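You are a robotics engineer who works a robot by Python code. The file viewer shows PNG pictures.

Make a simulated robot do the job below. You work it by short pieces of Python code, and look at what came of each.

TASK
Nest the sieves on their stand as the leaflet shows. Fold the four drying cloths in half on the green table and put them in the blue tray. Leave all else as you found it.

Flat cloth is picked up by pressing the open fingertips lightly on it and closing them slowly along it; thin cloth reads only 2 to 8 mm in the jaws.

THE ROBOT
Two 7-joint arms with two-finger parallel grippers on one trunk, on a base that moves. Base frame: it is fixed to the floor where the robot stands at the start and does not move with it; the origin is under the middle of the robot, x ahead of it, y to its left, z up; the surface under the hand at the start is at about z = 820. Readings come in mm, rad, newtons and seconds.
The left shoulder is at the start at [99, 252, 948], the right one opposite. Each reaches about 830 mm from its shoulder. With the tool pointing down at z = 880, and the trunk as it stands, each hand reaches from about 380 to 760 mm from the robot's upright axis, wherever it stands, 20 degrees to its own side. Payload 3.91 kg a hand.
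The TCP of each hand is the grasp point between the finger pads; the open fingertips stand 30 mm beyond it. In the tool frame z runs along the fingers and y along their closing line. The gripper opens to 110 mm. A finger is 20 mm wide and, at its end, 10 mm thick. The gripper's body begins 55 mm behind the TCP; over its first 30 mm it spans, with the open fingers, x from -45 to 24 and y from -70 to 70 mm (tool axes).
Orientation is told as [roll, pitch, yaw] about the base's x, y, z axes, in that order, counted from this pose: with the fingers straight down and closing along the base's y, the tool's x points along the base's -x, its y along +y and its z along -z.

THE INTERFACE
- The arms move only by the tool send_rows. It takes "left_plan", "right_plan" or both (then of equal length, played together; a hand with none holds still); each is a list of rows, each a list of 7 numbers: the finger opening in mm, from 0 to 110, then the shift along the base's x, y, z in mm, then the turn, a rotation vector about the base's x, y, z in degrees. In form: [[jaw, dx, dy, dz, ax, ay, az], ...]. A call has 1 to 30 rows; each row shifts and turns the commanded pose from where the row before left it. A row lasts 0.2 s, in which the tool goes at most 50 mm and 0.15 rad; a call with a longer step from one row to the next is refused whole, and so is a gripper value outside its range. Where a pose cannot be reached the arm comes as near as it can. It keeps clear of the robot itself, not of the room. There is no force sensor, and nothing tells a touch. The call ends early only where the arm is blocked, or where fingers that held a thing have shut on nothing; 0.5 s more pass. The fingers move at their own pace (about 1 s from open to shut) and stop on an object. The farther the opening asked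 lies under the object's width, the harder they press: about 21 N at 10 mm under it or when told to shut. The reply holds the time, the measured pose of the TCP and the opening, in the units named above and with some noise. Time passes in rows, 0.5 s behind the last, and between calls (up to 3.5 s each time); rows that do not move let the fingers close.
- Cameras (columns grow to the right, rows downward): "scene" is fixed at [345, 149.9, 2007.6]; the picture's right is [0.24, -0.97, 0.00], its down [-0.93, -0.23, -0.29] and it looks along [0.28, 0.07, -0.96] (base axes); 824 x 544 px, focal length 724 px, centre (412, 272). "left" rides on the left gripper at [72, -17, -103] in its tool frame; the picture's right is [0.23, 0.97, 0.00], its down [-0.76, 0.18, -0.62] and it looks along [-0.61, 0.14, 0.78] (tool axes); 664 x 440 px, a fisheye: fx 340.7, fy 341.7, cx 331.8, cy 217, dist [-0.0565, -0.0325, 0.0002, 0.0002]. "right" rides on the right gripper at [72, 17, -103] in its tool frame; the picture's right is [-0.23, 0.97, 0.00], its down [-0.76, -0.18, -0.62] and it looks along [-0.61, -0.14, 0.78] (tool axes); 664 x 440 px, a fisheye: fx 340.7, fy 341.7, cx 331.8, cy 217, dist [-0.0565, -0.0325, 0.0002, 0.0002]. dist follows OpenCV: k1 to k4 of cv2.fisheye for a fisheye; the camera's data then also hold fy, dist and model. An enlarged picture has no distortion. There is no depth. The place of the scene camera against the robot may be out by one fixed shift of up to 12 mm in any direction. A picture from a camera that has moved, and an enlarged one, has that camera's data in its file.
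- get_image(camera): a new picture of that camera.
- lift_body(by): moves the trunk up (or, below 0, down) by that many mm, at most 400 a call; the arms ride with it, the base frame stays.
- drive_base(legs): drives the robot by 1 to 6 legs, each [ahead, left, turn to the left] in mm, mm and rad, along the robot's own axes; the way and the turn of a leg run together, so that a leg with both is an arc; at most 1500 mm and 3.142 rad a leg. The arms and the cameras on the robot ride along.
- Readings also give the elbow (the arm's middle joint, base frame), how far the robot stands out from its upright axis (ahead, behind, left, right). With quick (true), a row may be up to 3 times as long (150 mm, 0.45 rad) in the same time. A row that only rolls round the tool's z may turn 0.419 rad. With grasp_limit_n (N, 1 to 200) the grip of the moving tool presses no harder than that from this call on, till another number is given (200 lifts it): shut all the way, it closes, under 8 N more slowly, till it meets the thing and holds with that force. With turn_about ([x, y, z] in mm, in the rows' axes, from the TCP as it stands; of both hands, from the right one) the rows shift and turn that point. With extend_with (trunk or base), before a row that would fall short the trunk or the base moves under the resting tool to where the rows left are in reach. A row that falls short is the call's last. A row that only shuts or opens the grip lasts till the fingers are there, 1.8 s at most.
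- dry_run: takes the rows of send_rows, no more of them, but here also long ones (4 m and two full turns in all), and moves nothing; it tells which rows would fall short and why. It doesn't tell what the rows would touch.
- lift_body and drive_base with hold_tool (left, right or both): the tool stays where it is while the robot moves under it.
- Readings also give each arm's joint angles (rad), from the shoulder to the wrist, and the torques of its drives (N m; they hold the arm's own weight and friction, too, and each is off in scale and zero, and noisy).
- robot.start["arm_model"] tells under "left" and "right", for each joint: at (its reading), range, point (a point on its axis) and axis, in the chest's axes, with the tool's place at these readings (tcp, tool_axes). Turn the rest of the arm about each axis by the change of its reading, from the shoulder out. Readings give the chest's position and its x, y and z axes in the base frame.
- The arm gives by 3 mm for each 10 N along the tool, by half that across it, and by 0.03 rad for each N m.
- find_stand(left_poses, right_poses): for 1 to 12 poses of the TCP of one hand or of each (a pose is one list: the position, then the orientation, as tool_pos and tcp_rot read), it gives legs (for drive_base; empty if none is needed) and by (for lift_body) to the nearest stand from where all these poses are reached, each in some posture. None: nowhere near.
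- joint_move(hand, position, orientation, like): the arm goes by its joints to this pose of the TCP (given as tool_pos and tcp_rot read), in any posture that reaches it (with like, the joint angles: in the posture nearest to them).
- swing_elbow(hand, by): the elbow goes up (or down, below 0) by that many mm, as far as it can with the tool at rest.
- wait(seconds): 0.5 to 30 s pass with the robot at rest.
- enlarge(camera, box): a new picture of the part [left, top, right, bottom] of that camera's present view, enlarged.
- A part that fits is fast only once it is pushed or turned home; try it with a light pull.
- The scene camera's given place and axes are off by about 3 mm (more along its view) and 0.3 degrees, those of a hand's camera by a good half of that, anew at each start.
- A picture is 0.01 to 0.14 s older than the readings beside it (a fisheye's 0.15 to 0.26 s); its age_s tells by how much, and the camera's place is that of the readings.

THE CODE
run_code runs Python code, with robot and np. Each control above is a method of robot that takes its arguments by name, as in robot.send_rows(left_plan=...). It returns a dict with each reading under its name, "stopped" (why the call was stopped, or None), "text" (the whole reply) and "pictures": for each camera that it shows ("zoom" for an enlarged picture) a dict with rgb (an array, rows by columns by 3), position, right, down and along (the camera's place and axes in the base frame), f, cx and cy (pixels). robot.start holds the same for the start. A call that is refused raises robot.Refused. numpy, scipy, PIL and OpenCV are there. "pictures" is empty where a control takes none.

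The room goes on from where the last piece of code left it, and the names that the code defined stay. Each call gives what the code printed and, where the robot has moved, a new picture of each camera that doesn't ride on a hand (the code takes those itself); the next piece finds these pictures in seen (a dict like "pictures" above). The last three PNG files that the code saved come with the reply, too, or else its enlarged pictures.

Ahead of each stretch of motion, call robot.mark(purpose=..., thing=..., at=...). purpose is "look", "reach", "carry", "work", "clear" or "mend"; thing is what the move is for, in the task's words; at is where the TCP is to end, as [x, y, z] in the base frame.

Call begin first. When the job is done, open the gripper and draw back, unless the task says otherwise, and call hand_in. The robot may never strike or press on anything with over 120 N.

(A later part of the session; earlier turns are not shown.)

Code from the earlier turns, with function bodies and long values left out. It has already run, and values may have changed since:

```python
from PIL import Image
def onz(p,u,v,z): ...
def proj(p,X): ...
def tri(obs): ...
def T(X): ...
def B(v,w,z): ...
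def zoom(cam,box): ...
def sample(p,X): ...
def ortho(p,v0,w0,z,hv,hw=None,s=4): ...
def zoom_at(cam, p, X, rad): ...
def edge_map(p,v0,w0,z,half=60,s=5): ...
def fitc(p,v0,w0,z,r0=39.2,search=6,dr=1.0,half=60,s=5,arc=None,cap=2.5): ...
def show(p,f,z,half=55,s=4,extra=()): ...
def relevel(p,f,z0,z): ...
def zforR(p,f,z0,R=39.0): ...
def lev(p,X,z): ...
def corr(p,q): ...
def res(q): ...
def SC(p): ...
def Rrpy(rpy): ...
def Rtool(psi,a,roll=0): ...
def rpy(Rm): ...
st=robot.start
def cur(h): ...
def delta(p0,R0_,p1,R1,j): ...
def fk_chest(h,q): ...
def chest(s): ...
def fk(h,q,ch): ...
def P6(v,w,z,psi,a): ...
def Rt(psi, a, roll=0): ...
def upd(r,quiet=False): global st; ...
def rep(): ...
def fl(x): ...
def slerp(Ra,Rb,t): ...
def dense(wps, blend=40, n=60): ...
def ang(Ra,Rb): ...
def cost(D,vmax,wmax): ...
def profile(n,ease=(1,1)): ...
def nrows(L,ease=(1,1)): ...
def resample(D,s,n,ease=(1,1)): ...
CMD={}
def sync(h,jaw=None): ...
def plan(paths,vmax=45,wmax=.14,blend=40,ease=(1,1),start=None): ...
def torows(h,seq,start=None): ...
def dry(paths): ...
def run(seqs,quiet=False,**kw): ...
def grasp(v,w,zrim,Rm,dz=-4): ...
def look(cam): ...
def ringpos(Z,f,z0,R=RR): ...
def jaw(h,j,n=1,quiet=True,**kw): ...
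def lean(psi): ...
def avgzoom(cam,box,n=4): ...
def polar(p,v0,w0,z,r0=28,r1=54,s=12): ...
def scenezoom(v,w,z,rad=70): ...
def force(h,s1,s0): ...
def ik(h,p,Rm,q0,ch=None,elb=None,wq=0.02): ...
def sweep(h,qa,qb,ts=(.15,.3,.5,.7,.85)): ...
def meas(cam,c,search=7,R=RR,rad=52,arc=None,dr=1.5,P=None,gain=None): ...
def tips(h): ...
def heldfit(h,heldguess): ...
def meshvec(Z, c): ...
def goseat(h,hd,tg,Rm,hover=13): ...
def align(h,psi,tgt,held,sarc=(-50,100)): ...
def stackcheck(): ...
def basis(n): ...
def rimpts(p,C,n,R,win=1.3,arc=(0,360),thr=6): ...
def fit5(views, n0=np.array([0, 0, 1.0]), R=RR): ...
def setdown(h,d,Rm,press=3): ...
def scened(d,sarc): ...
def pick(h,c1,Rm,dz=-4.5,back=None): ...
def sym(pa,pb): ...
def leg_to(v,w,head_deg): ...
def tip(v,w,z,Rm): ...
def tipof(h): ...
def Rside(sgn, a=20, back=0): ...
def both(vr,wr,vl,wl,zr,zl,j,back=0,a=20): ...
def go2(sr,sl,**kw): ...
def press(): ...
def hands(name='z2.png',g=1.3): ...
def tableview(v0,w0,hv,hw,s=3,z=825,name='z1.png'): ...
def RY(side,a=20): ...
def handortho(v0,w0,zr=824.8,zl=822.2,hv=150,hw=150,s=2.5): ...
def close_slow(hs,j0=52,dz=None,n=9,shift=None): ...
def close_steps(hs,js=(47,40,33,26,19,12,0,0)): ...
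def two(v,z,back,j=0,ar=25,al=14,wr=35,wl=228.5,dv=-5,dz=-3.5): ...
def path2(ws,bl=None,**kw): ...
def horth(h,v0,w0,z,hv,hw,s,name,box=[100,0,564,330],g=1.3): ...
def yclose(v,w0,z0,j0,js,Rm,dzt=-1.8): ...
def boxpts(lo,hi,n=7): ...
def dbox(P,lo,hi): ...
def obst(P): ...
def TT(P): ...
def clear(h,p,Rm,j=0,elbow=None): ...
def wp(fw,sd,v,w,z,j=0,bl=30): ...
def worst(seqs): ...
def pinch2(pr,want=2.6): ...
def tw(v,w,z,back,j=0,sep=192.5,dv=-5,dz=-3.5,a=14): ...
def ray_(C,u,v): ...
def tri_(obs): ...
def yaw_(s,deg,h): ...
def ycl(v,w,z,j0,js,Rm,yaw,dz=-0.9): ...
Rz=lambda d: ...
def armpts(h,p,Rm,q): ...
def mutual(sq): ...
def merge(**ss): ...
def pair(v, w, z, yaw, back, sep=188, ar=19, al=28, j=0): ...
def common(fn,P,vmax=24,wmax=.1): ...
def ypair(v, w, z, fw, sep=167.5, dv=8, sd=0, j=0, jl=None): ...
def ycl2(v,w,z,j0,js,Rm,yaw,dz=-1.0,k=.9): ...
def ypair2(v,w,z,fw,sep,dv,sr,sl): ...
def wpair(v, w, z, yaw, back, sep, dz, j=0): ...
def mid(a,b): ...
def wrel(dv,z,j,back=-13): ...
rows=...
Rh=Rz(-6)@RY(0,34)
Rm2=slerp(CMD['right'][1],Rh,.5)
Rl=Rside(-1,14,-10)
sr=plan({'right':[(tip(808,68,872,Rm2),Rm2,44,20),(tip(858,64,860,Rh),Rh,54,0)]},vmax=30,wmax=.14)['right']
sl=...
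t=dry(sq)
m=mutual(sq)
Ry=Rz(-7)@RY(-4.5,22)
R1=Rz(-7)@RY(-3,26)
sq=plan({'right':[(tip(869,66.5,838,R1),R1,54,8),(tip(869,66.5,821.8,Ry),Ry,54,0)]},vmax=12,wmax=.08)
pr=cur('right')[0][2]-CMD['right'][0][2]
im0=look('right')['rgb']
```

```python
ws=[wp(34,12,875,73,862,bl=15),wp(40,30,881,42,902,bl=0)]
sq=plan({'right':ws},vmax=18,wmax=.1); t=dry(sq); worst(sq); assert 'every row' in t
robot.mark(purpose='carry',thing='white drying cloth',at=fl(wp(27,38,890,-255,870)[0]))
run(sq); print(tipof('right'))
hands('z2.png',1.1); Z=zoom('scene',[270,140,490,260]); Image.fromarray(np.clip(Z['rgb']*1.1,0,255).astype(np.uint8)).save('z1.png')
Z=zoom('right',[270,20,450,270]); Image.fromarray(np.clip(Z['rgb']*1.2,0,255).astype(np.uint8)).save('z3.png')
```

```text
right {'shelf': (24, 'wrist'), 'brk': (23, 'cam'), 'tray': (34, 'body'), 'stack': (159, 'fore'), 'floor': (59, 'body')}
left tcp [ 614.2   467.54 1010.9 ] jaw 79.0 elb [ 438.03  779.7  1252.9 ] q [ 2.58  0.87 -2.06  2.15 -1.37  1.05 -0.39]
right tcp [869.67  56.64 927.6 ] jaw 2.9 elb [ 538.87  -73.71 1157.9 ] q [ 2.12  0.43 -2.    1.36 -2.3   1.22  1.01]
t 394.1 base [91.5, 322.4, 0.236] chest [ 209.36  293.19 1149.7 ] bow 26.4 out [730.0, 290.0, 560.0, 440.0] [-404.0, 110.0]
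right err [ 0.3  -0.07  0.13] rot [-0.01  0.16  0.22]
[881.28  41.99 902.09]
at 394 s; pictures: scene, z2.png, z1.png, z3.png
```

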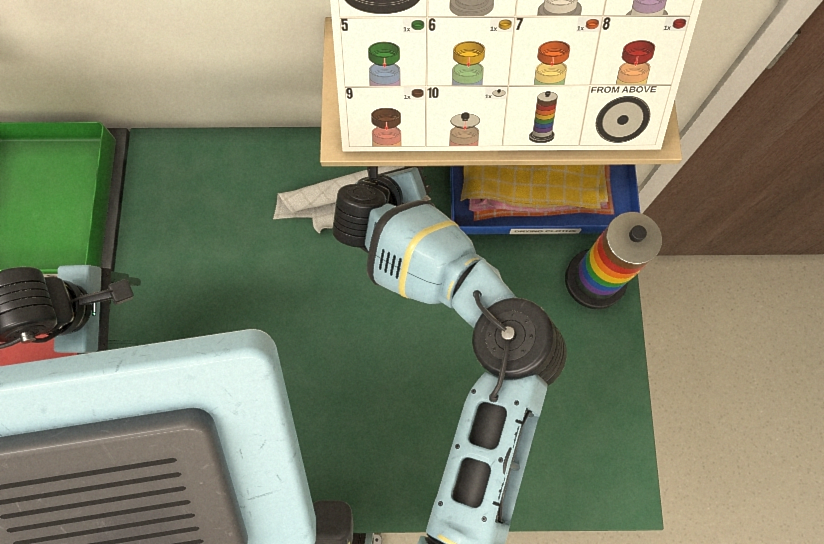

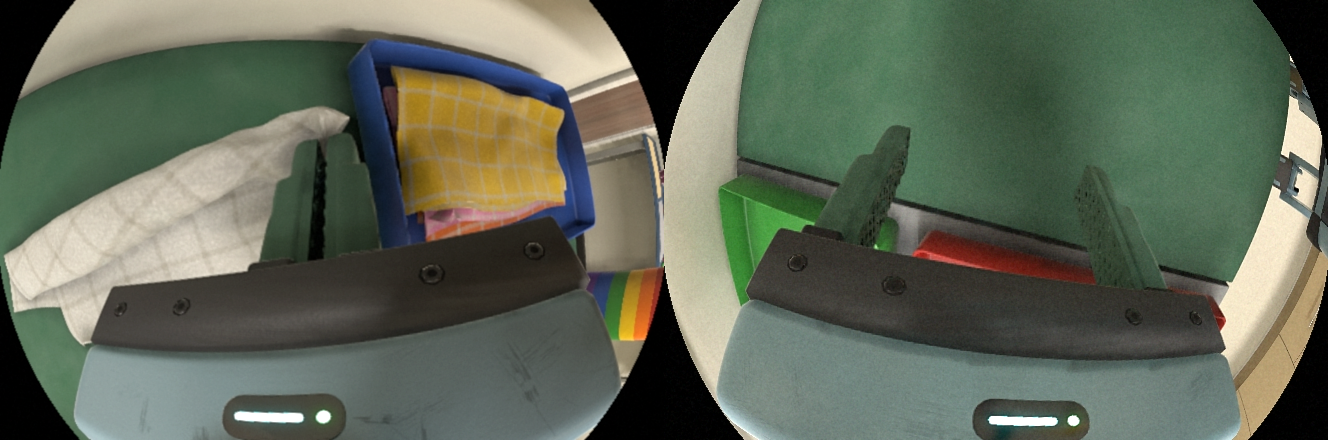

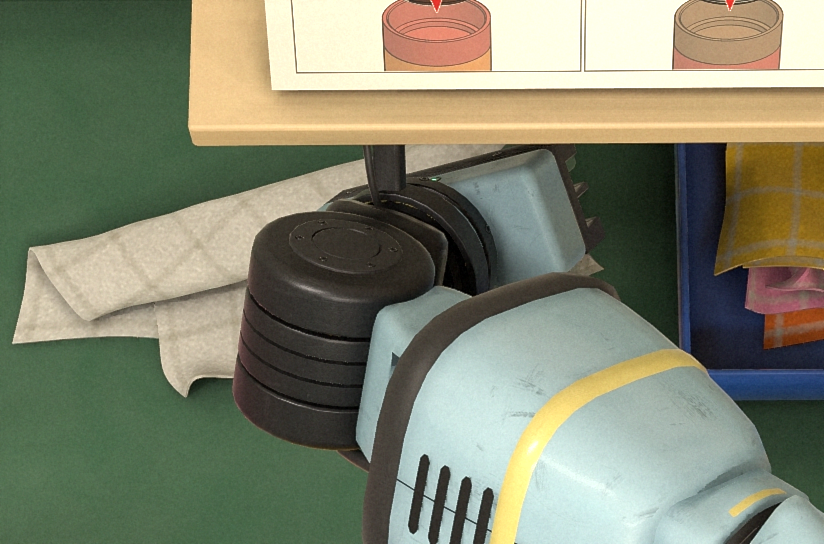

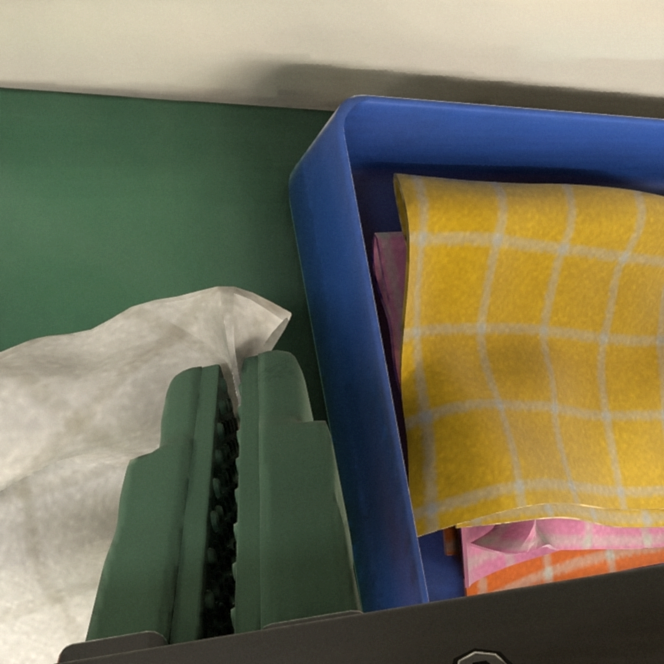

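```python
def wy(fw,sd,yaw,v,w,z,j=0,bl=30):
    Rm=Rz(yaw)@RY(sd,fw); return (tip(v,w,z,Rm),Rm,j,bl)
ws=[wy(36,24,-8,815,32,903),wy(28,16,-18,745,22,895),wy(23,10,-24,722,2,862,bl=15),wy(20,2,-25,718,-18,829,bl=0)]
sq=plan({'right':ws},vmax=20,wmax=.1); t=dry(sq); print(len(sq['right']),t); worst(sq); assert 'every row' in t
robot.mark(purpose='mend',thing='white drying cloth',at=fl(sq['right'][-1][0]))
run(sq); print(tipof('right'))
hands('z2.png',1.1); tableview(780,110,160,230,s=2.7,name='z3.png');
```

```text
13 every row is in reach
right {'shelf': (27, 'wrist'), 'brk': (27, 'cam'), 'tray': (47, 'fing'), 'stack': (138, 'fore'), 'floor': (68, 'body')}
left tcp [ 614.23  467.64 1010.9 ] jaw 79.0 elb [ 438.03  779.7  1252.9 ] q [ 2.58  0.87 -2.06  2.15 -1.37  1.05 -0.39]
right tcp [717.63 -16.17 860.5 ] jaw 2.9 elb [ 458.79 -197.91 1130.  ] q [ 2.02  0.88 -1.87  1.79 -2.01  1.25  1.46]
t 397.2 base [91.5, 322.4, 0.236] chest [ 209.27  293.21 1150.  ] bow 26.4 out [600.0, 290.0, 560.0, 560.0] [-404.0, 110.0]
right err [-0.05  0.47 -0.09] rot [-0.01 -0.12  0.09]
[718.01 -17.56 828.91]
at 397 s; pictures: scene, z2.png, z3.png
```

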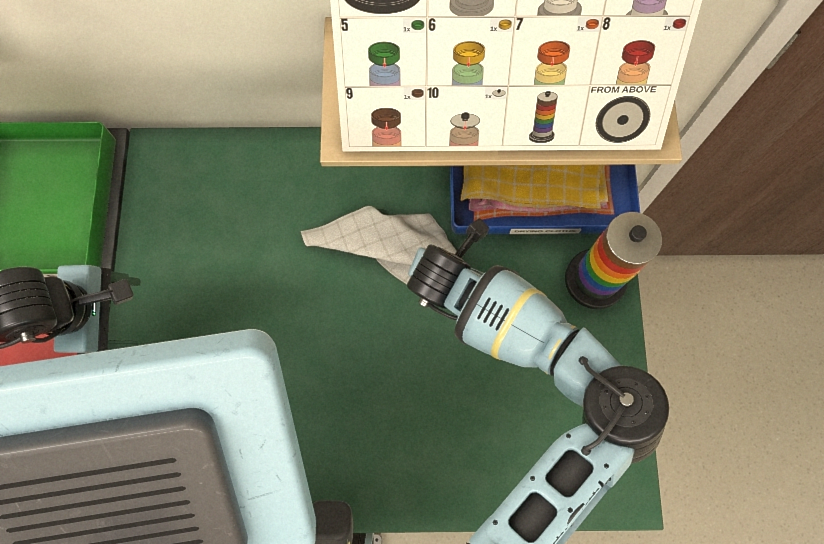

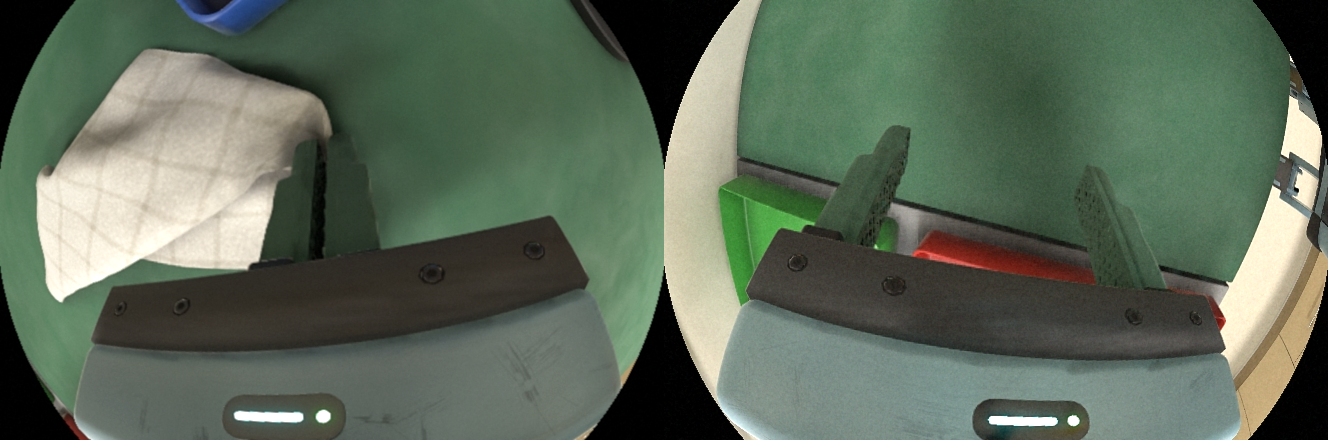

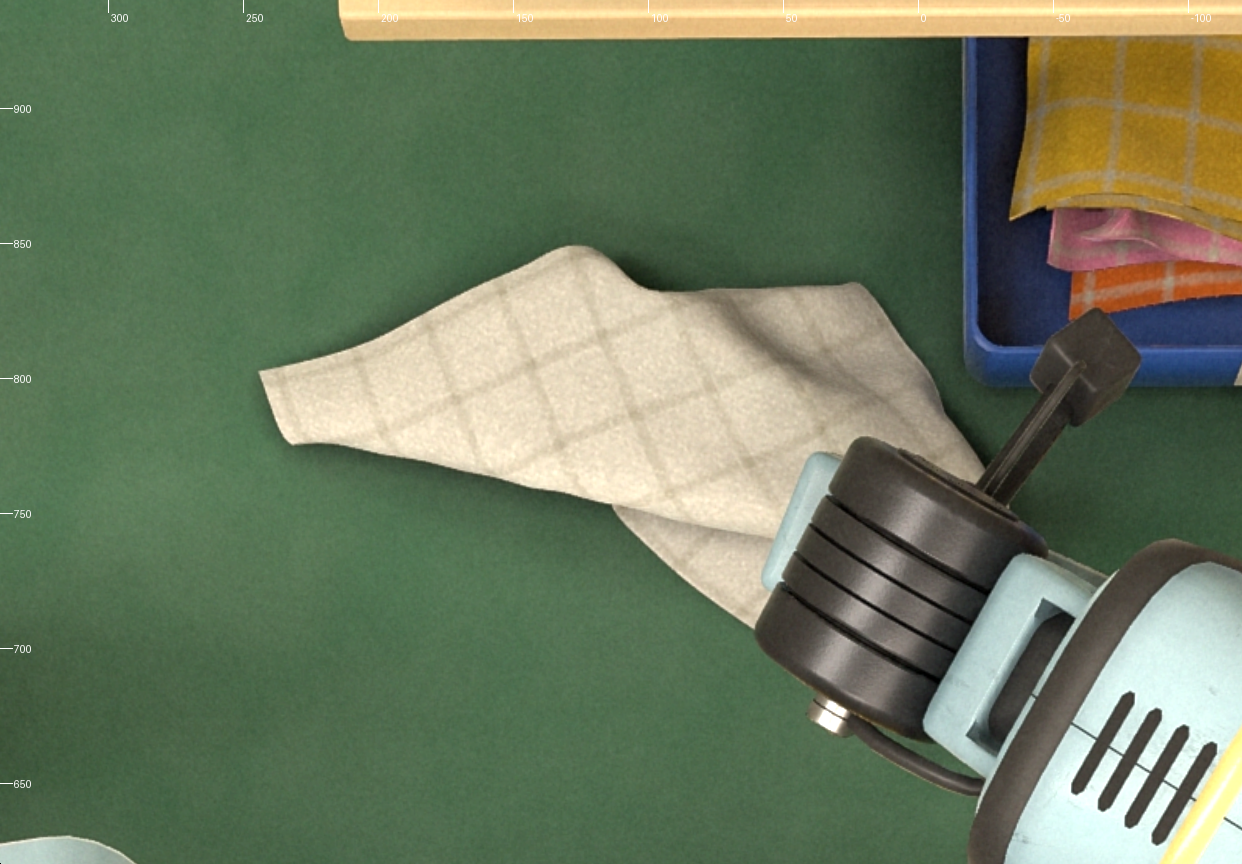

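```python
import inspect
Z=tableview(770,110,170,220,s=3,name='z1.png')
hands('z2.png')
print(tipof('right'),tipof('left'))
```

```text
[718.01 -17.56 828.91] [619.8  470.1  979.87]
at 397 s; pictures: z1.png, z2.png
```

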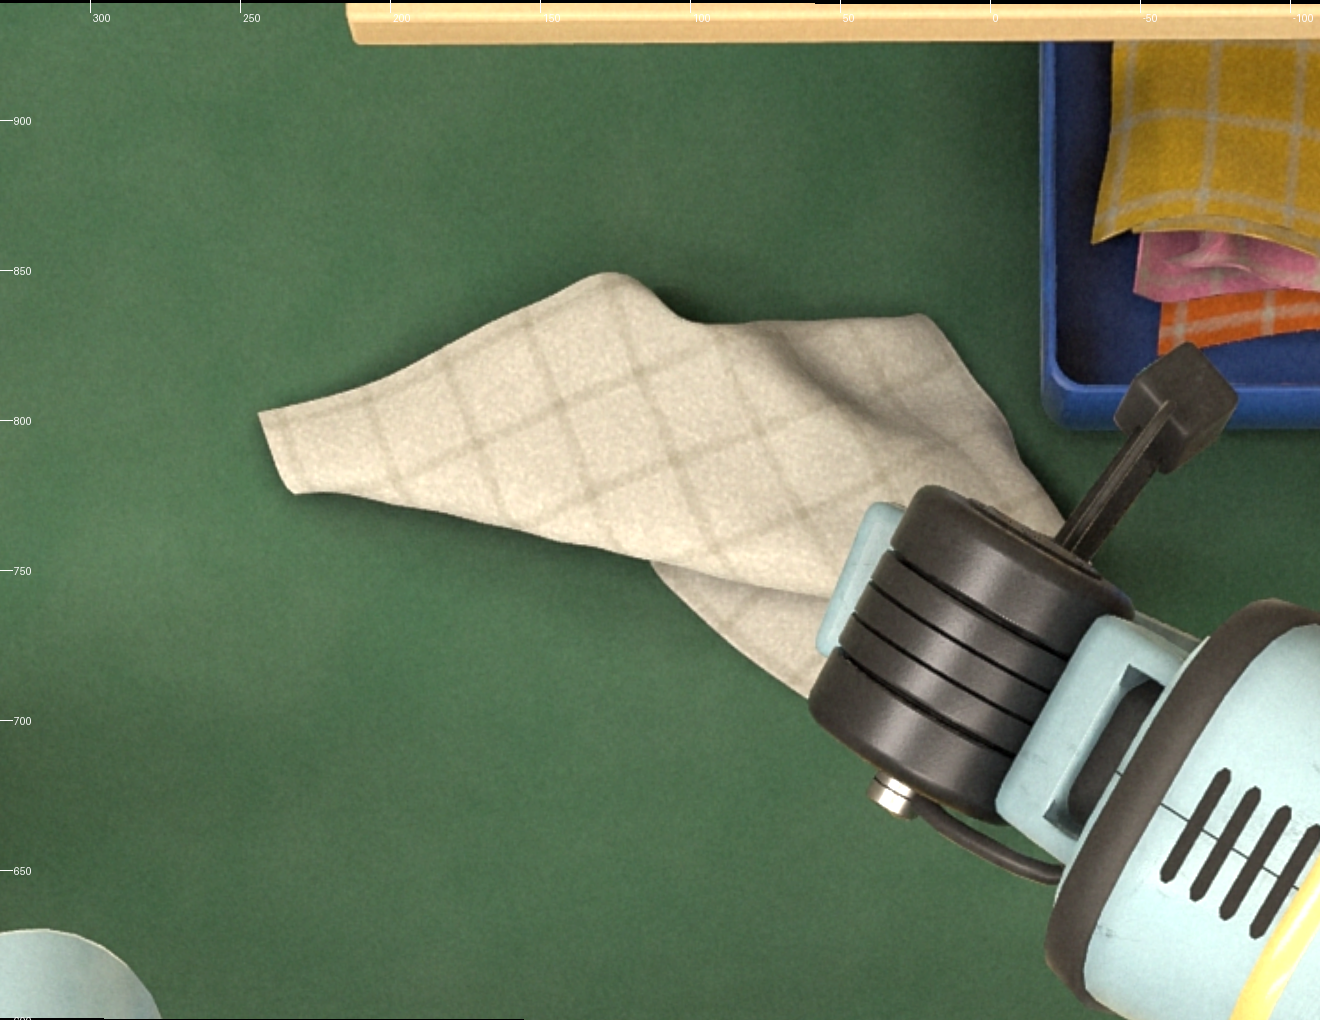

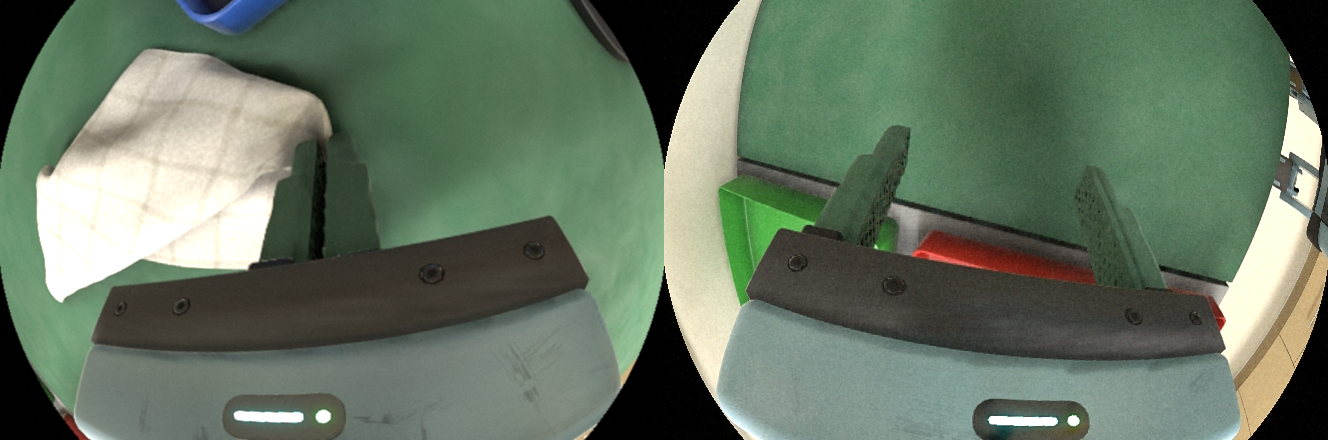

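```python
Z=tableview(720,170,290,480,s=1.4,name='z1.png')
Rl=Rside(-1,20,0)
sq=plan({'left':[(tip(790,240,875,Rl),Rl,56,30)]},vmax=45)
print(len(sq['left'])); worst(sq); print(mutual(sq)); 
dry(sq)
```

```text
9
left {'shelf': (58, 'cam'), 'brk': (79, 'cam'), 'tray': (231, 'fing'), 'stack': (402, 'cam'), 'floor': (122, 'body')}
[318, 293, 260, 228, 200, 176, 159, 146, 139]
at 397 s; pictures: scene, z1.png
```

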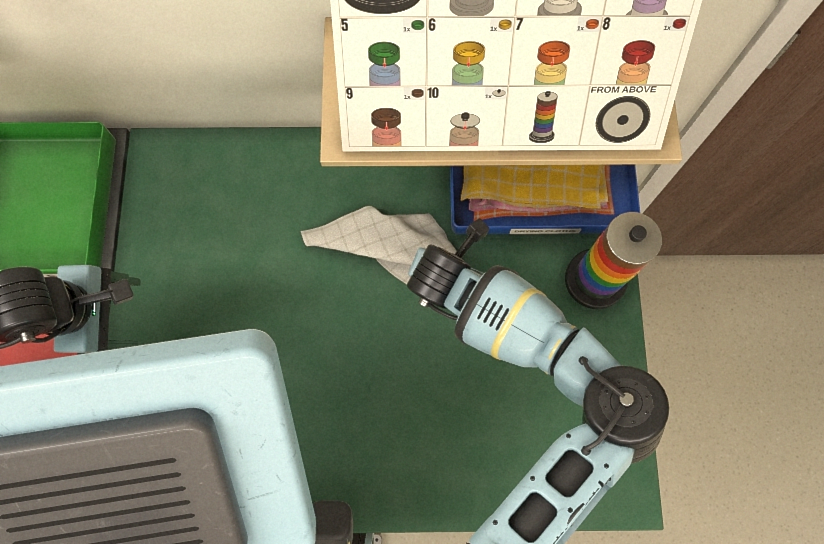

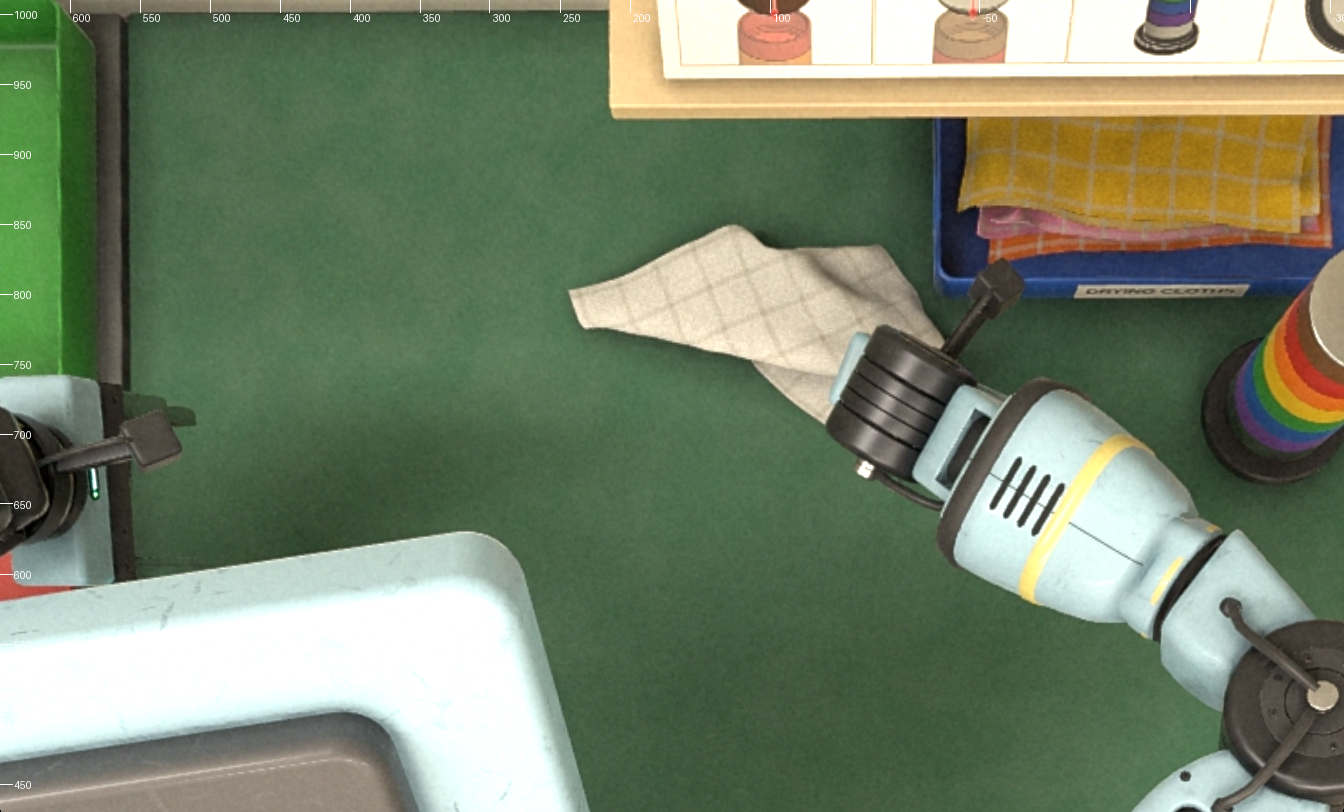

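```python
Rl=Rz(20)@Rside(-1,22,0)
sq=plan({'left':[(tip(790,236,866,Rl),Rl,54,30)]},vmax=45)
print(len(sq['left'])); worst(sq); print(mutual(sq)); t=dry(sq); print(t)
if 'short' not in t.lower() or 'no row' in t.lower() or 'none' in t.lower():
    robot.mark(purpose='mend',thing='white drying cloth: reach for its free corner',at=fl(sq['left'][-1][0]))
    run(sq)
    s_free=st
    Zl=horth('left',790,200,824,70,80,7,'z1.png',box=[150,0,514,260],g=1.0)
    hands('z2.png',1.1)
    print(tipof('left'))
```

```text
9
left {'shelf': (66, 'cam'), 'brk': (82, 'cam'), 'tray': (217, 'fing'), 'stack': (408, 'cam'), 'floor': (111, 'body')}
[318, 293, 259, 228, 202, 182, 164, 145, 138]
every row is in reach
left tcp [788.43 237.45 897.1 ] jaw 53.6 elb [ 561.94  526.52 1145.3 ] q [ 2.07  0.03 -1.91  0.99 -1.22  0.95 -0.35]
right tcp [717.56 -16.05 860.6 ] jaw 2.9 elb [ 458.99 -197.96 1131.  ] q [ 2.02  0.88 -1.87  1.79 -2.01  1.25  1.46]
t 399.4 base [91.5, 322.4, 0.236] chest [ 209.17  293.24 1150.2 ] bow 26.4 out [680.0, 290.0, 320.0, 560.0] [-404.0, 110.0]
left err [-0.9  -0.4  -0.46] rot [ 0.15 -0.03  0.13]
[789.14 235.68 865.53]
at 399 s; pictures: scene, z1.png, z2.png
```

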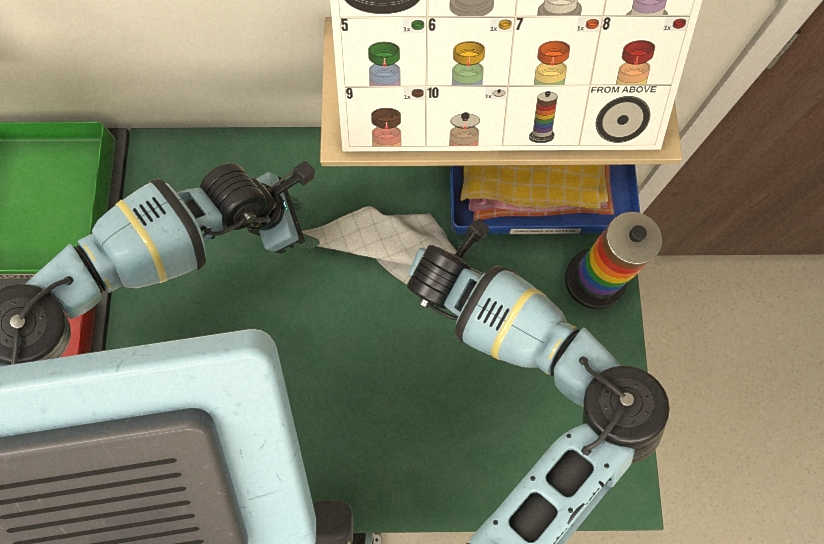

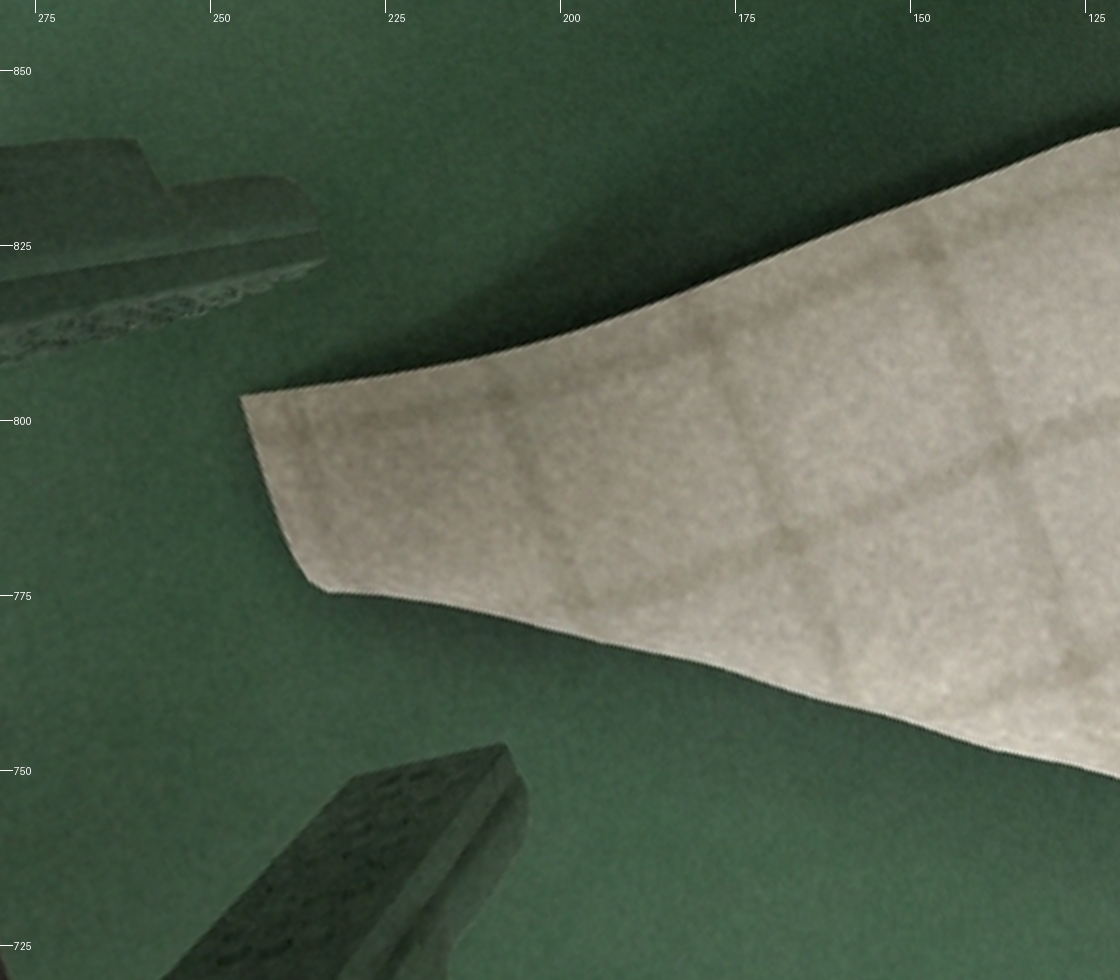

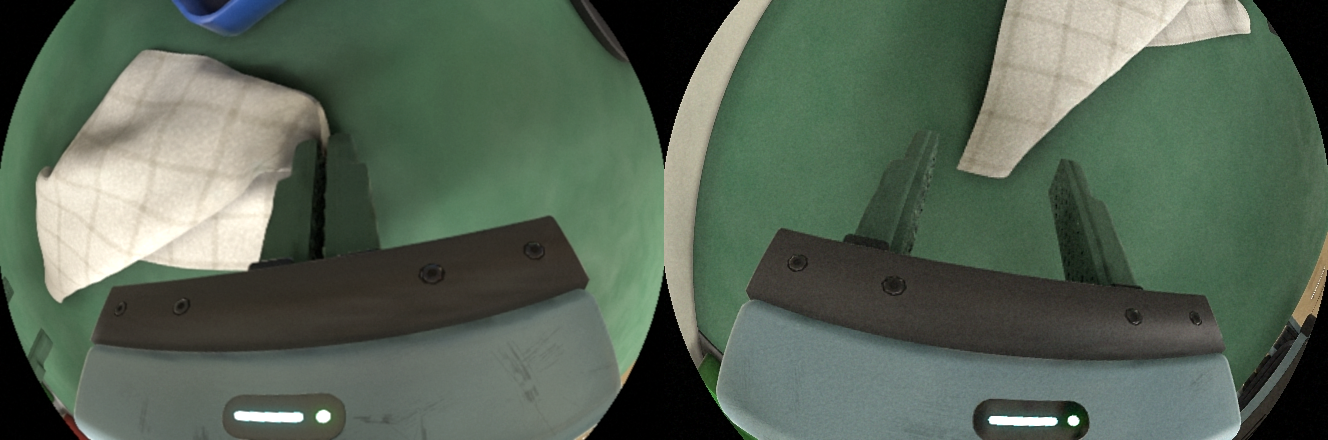

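```python
robot.mark(purpose='mend',thing='white drying cloth: pinch its free corner',at=fl(tip(789.5,224,816.5,Rl)))
sq={'left':[(tip(789.8,231,850,Rl),Rl,54),(tip(789.5,225,830,Rl),Rl,54),(tip(789.5,224,820,Rl),Rl,54),(tip(789.5,224,816.5,Rl),Rl,54)]}
run(sq,quiet=True)
print(tipof('left'),force('left',st,s_free))
if tipof('left')[2]<822:
    sq={'left':[(tip(789.5,224,816.5,Rl),Rl,j) for j in (46,38,30,22,14,7,0,0)]}
    run(sq)
print(tipof('left'),force('left',st,s_free))
Zl=zoom('left',[180,0,500,260]); Image.fromarray(Zl['rgb']).save('z1.png')
hands('z2.png',1.1)
```

```text
[789.07 224.42 817.84] [-0.41  1.68  4.19]
left tcp [788.58 227.22 850.5 ] jaw 5.6 elb [ 559.32  507.6  1113.1 ] q [ 1.98 -0.02 -1.92  0.89 -1.24  0.9  -0.39]
right tcp [717.39 -15.9  861.  ] jaw 2.9 elb [ 458.99 -197.96 1131.  ] q [ 2.02  0.88 -1.87  1.79 -2.01  1.25  1.46]
t 403.8 base [91.5, 322.4, 0.236] chest [ 208.81  293.43 1150.2 ] bow 26.3 out [680.0, 290.0, 310.0, 560.0] [-404.0, 110.0]
left err [-0.25  1.37  2.44] rot [-0.14 -0.1  -0.08]
[789.28 225.28 818.94] [-4.05  4.06  7.08]
at 404 s; pictures: scene, z1.png, z2.png
```

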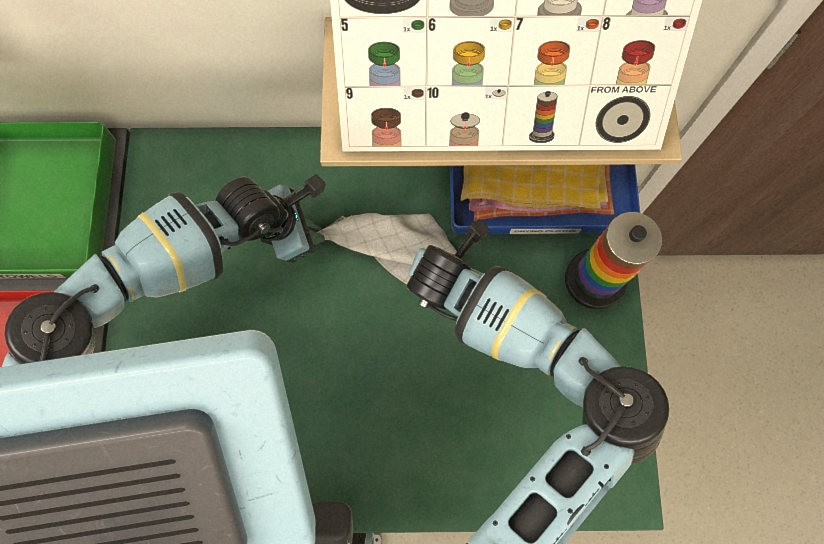

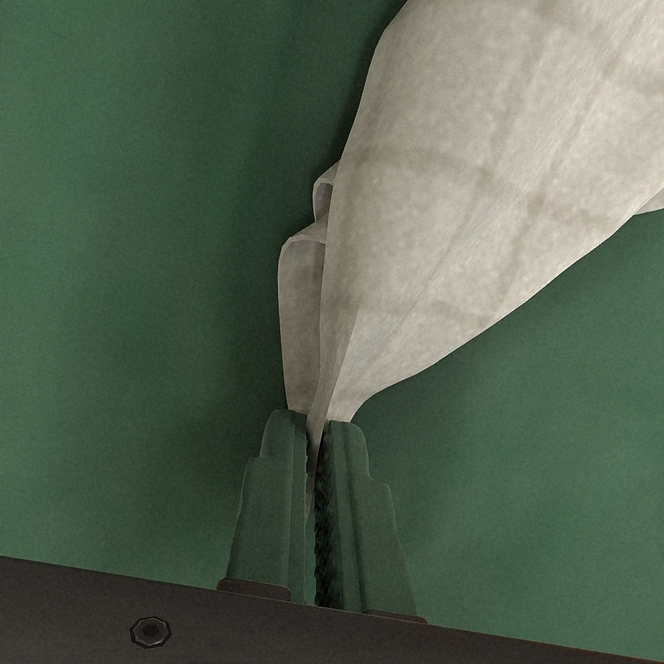

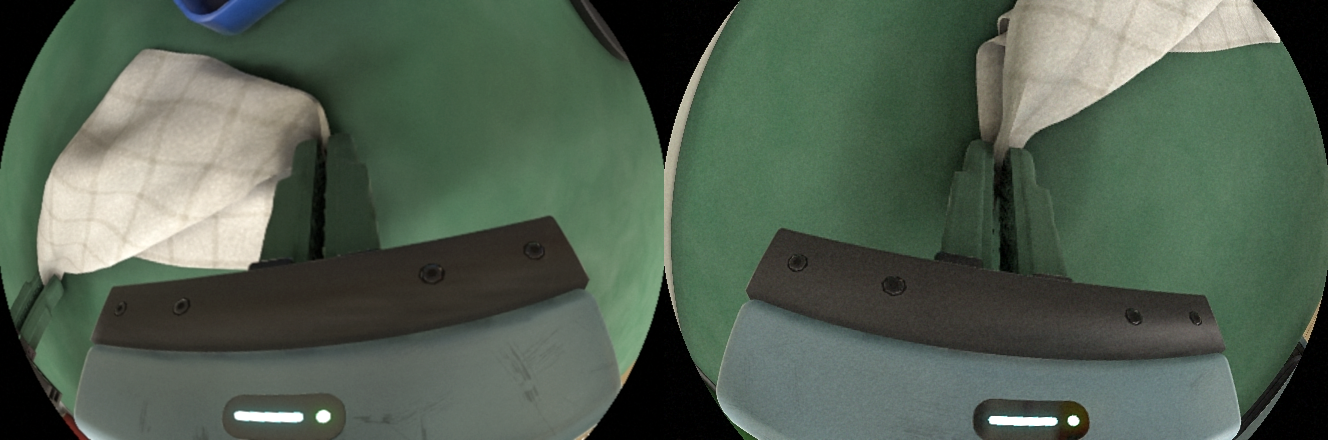

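```python
def dpair(v,w,z,phi,sep,yr,yl,bk,dz=0,j=0):
    # v,w,z middle (arm frames); phi: left is farther than right by this angle
    c,s=np.cos(np.radians(phi)),np.sin(np.radians(phi))
    A=Rz(yr)@RY(2,20); Bm=Rz(yl)@Rside(-1,22,bk)
    return (tip(v-s*sep/2,w-c*sep/2,z+dz/2,A),A,j),(tip(v+s*sep/2,w+c*sep/2,z-dz/2,Bm),Bm,j)
tr=T(CMD['right'][0]+CMD['right'][1]@np.array([-10.,0,30])); tl=T(CMD['left'][0]+CMD['left'][1]@np.array([-10.,0,30])); print(tr,tl)
m=(tr+tl)/2; d=tl-tr; p0=(m[0],m[1],m[2],np.degrees(np.arctan2(d[0],d[1])),np.hypot(d[0],d[1]),-25,20,0,tr[2]-tl[2]); print(p0)
P=[p0,(745,112,860,17,253,-23,19,0,6),(690,165,950,21,254,-15,14,0,5),(612,242,1045,25,255,-8,10,0,5)]
sq=common(dpair,P,vmax=26,wmax=.1)
print(len(sq['left'])); worst(sq); print(mutual(sq)); print(dry(sq))
```

```text
[718. -18. 829.] [789.5 224.  816.5]
(np.float64(753.75), np.float64(103.0), np.float64(822.75), np.float64(16.460014812040036), np.float64(252.34153443299817), -25, 20, 0, np.float64(12.5))
14
right {'shelf': (68, 'cam'), 'brk': (193, 'body'), 'tray': (62, 'fing'), 'stack': (140, 'fore'), 'floor': (77, 'body')}
left {'shelf': (51, 'cam'), 'brk': (88, 'cam'), 'tray': (211, 'cam'), 'stack': (397, 'cam'), 'floor': (72, 'body')}
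[130, 132, 135, 136, 137, 139, 141, 142, 144, 146, 147, 149, 149, 149]
every row is in reach
at 404 s; pictures: scene
```

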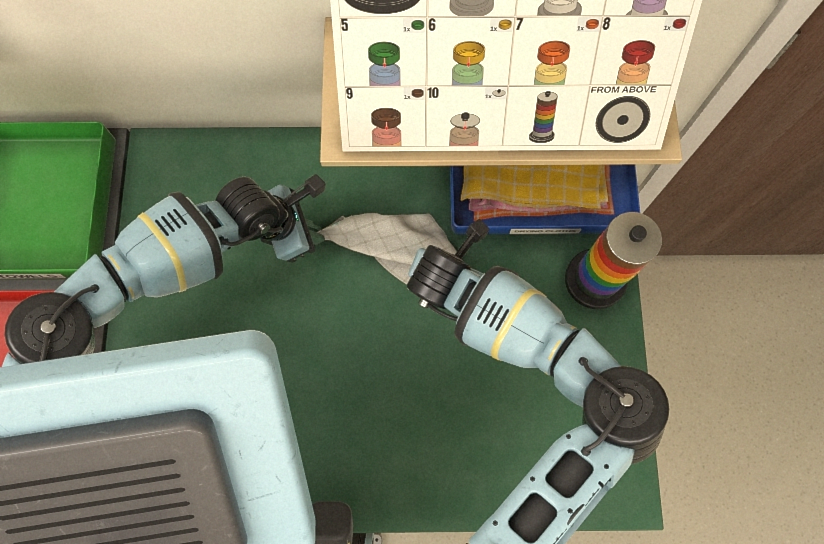

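```python
robot.mark(purpose='mend',thing='white drying cloth: lift it to shake out the pleats',at=fl(sq['left'][-1][0]))
run(sq); PD=P[-1]
hands('z2.png',1.1)
print(tipof('right'),tipof('left'))
```

```text
left tcp [ 665.39  359.27 1074.5 ] jaw 2.9 elb [ 499.91  696.3  1263.9 ] q [ 2.48  0.56 -1.83  1.76 -1.09  1.12 -0.29]
right tcp [ 557.24  127.88 1079.5 ] jaw 2.9 elb [ 466.2  -163.79 1250.1 ] q [ 2.46  0.74 -1.58  2.33 -1.5   1.64  1.7 ]
t 407.1 base [91.5, 322.4, 0.236] chest [ 209.7  292.9 1149.8] bow 26.4 out [560.0, 290.0, 480.0, 520.0] [-404.0, 110.0]
right err [-0.18  0.22  0.41] rot [ 0.06 -0.   -0.21]
left err [-0.15 -0.22  0.44] rot [ 0.21  0.09 -0.17]
[ 557.94  126.7  1047.91] [ 665.71  357.46 1042.93]
at 409 s; pictures: scene, z2.png
```

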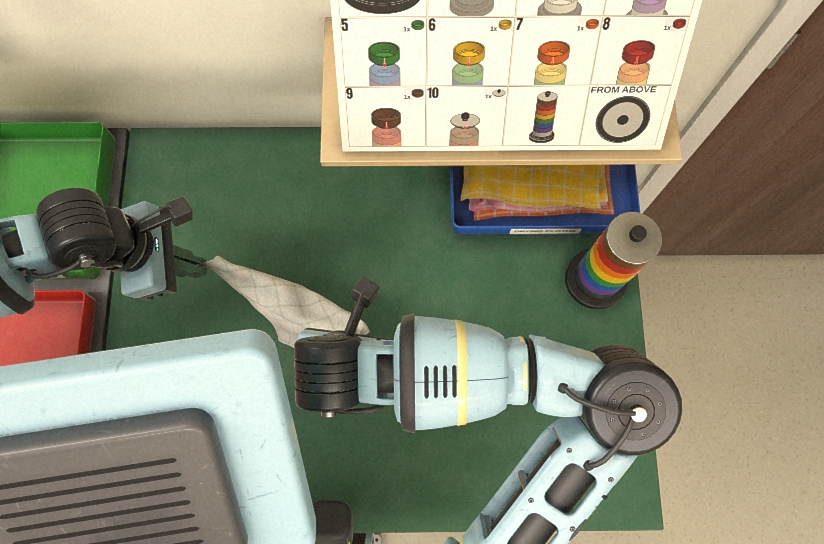

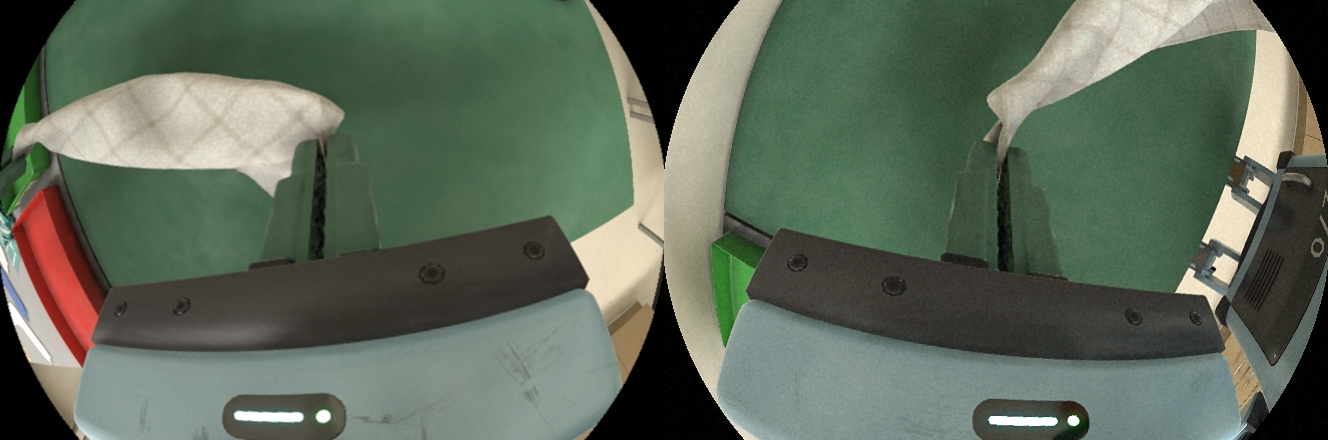

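```python
a=zoom('left',[250,0,664,230])['rgb']; Image.fromarray(a).save('z1.png')
b=zoom('right',[0,40,380,260])['rgb']; Image.fromarray(b).save('z2.png')
c=zoom('scene',[180,230,400,380])['rgb']; Image.fromarray(c).save('z3.png')
print(force('left',st,s_free))
```

```text
[-5.27  7.5   6.61]
at 410 s; pictures: z1.png, z2.png, z3.png
```

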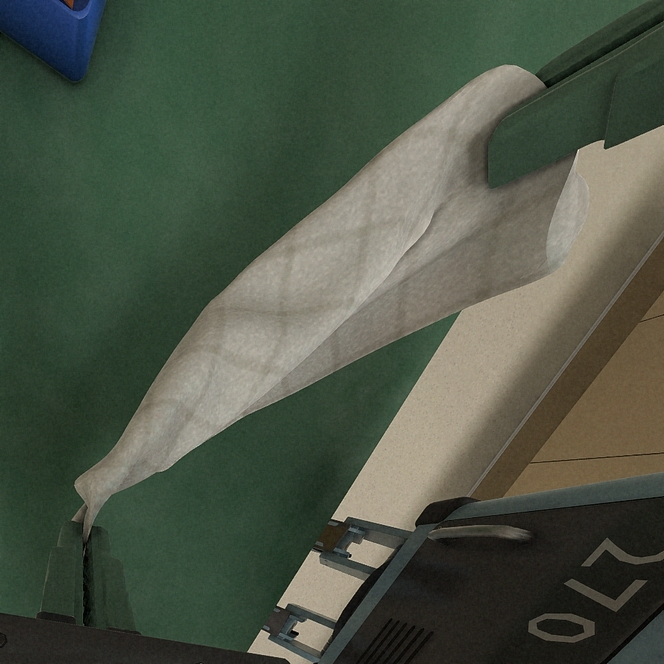

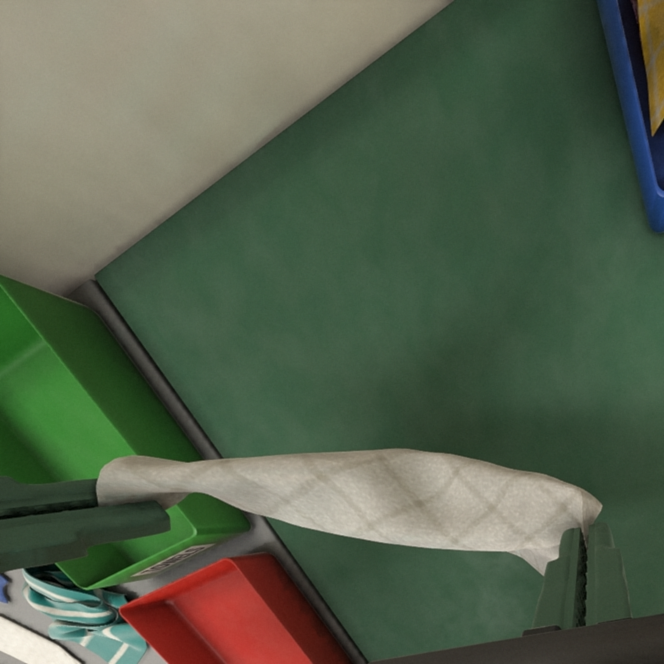

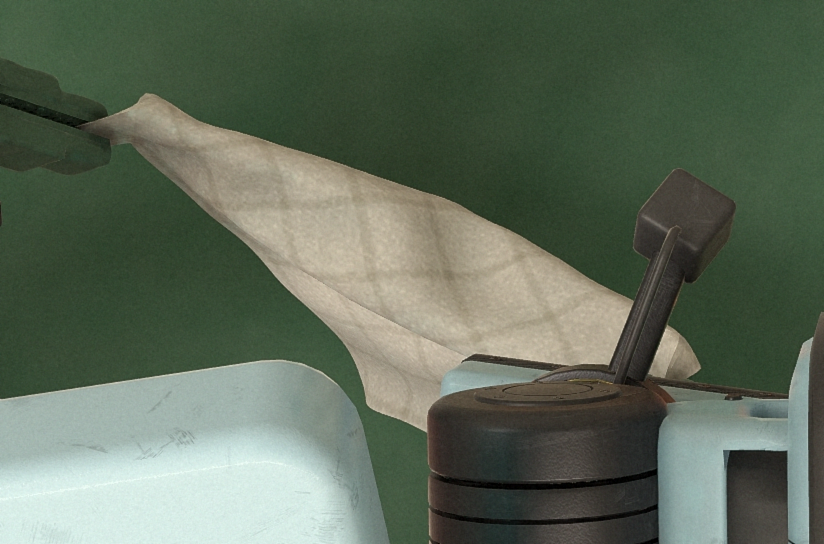

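```python
Zs=SC(zoom('scene',[180,230,400,380]))
o,dv=ray_(Zs,(367,406)) if len(inspect.signature(ray_).parameters)==2 else ray_(Zs,367,406)
for z in (825,850,875,900,925):
    X=T(o+dv*(z-o[2])/dv[2]); print(z,X,'off line',(X[0]-610)*np.cos(np.radians(25))-(X[1]-242)*np.sin(np.radians(25)),'along from A',(665.7-X[0])*np.sin(np.radians(25))+(357.5-X[1])*np.cos(np.radians(25)))
c,s=np.cos(np.radians(25)),np.sin(np.radians(25))
def lay(d,z,bk): return (612+c*d,242-s*d,z,25,255,-8+10*d/200,10,bk,5)
P=[PD,lay(14,1020,-1),lay(48,965,-4),lay(100,905,-8),lay(155,860,-13),lay(200,838,-16)]
sq=common(dpair,P,vmax=24,wmax=.1)
print(len(sq['left'])); worst(sq); print(mutual(sq)); print(dry(sq))
```

```text
825 [608.67 274.19 825.  ] off line -14.809338726554941 along from A 99.60174960949625
850 [603.71 269.66 850.  ] off line -17.387663100117305 along from A 105.80274915225766
875 [598.76 265.13 875.  ] off line -19.965987473679746 along from A 112.00374869501917
900 [593.8 260.6 900. ] off line -22.544311847242085 along from A 118.2047482377806
925 [588.84 256.07 925.  ] off line -25.12263622080442 along from A 124.40574778054207
14
right {'shelf': (83, 'wrist'), 'brk': (135, 'cam'), 'tray': (59, 'fing'), 'stack': (144, 'fore'), 'floor': (80, 'body')}
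left {'shelf': (101, 'cam'), 'brk': (105, 'cam'), 'tray': (245, 'cam'), 'stack': (437, 'cam'), 'floor': (58, 'body')}
[149, 149, 147, 145, 144, 142, 140, 138, 136, 133, 131, 129, 127, 126]
every row is in reach
at 410 s; pictures: scene, 903_zoom.png
```

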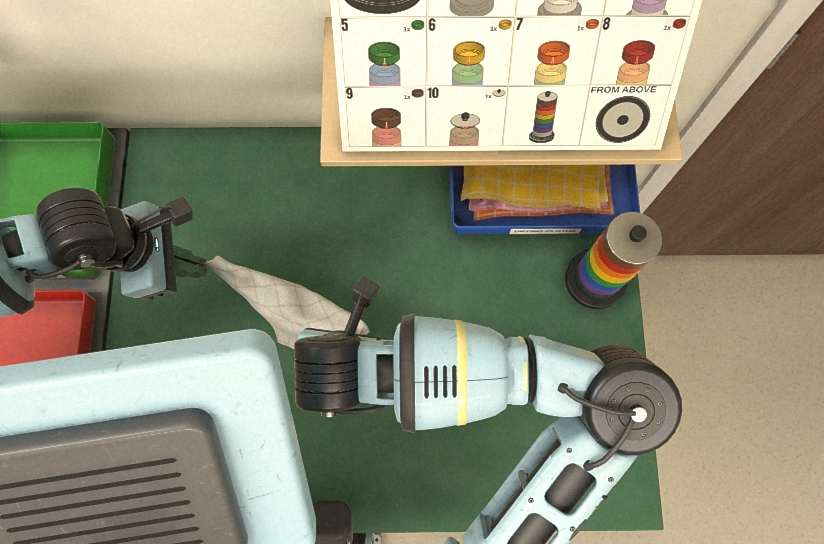

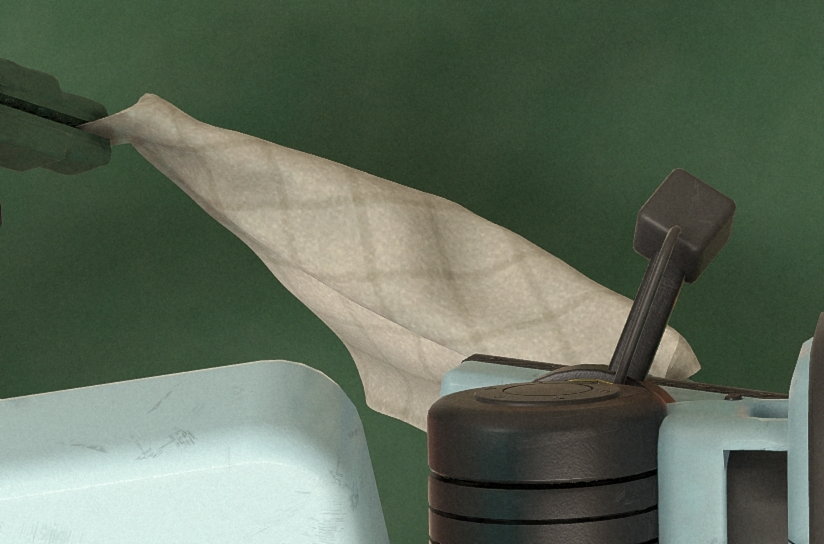

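```python
P=[PD,lay(14,1020,-1),lay(50,966,-4),lay(104,906,-8),lay(162,860,-13),lay(210,836,-16)]
sq=common(dpair,P,vmax=24,wmax=.1)
worst(sq); t=dry(sq); print(t)
if t.startswith('every'):
    robot.mark(purpose='mend',thing='white drying cloth: lay it flat again',at=fl(sq['left'][-1][0]))
    run(sq); PD=P[-1]
    Z=tableview(740,150,170,220,s=3,name='z1.png')
    hands('z2.png',1.1)
    print(tipof('right'),tipof('left'))
```

```text
right {'shelf': (76, 'wrist'), 'brk': (130, 'cam'), 'tray': (50, 'fing'), 'stack': (140, 'fore'), 'floor': (78, 'body')}
left {'shelf': (98, 'cam'), 'brk': (98, 'cam'), 'tray': (241, 'cam'), 'stack': (435, 'cam'), 'floor': (56, 'body')}
every row is in reach
left tcp [847.39 269.22 864.5 ] jaw 2.9 elb [ 561.6   525.58 1117.1 ] q [ 2.    0.03 -1.93  0.86 -1.37  0.8  -0.64]
right tcp [747.74  39.32 870.1 ] jaw 2.9 elb [ 481.15 -174.6  1134.9 ] q [ 2.05  0.78 -1.87  1.71 -1.93  1.11  1.  ]
t 413.1 base [91.5, 322.4, 0.236] chest [ 209.68  293.22 1148.6 ] bow 26.5 out [720.0, 290.0, 320.0, 540.0] [-404.0, 110.0]
right err [0.21 0.56 0.01] rot [ 0.01 -0.19  0.02]
left err [ 0.09 -0.01  0.66] rot [ 0.05 -0.1  -0.13]
[748.76  38.24 838.51] [856.35 268.79 834.18]
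at 413 s; pictures: scene, z1.png, z2.png
```

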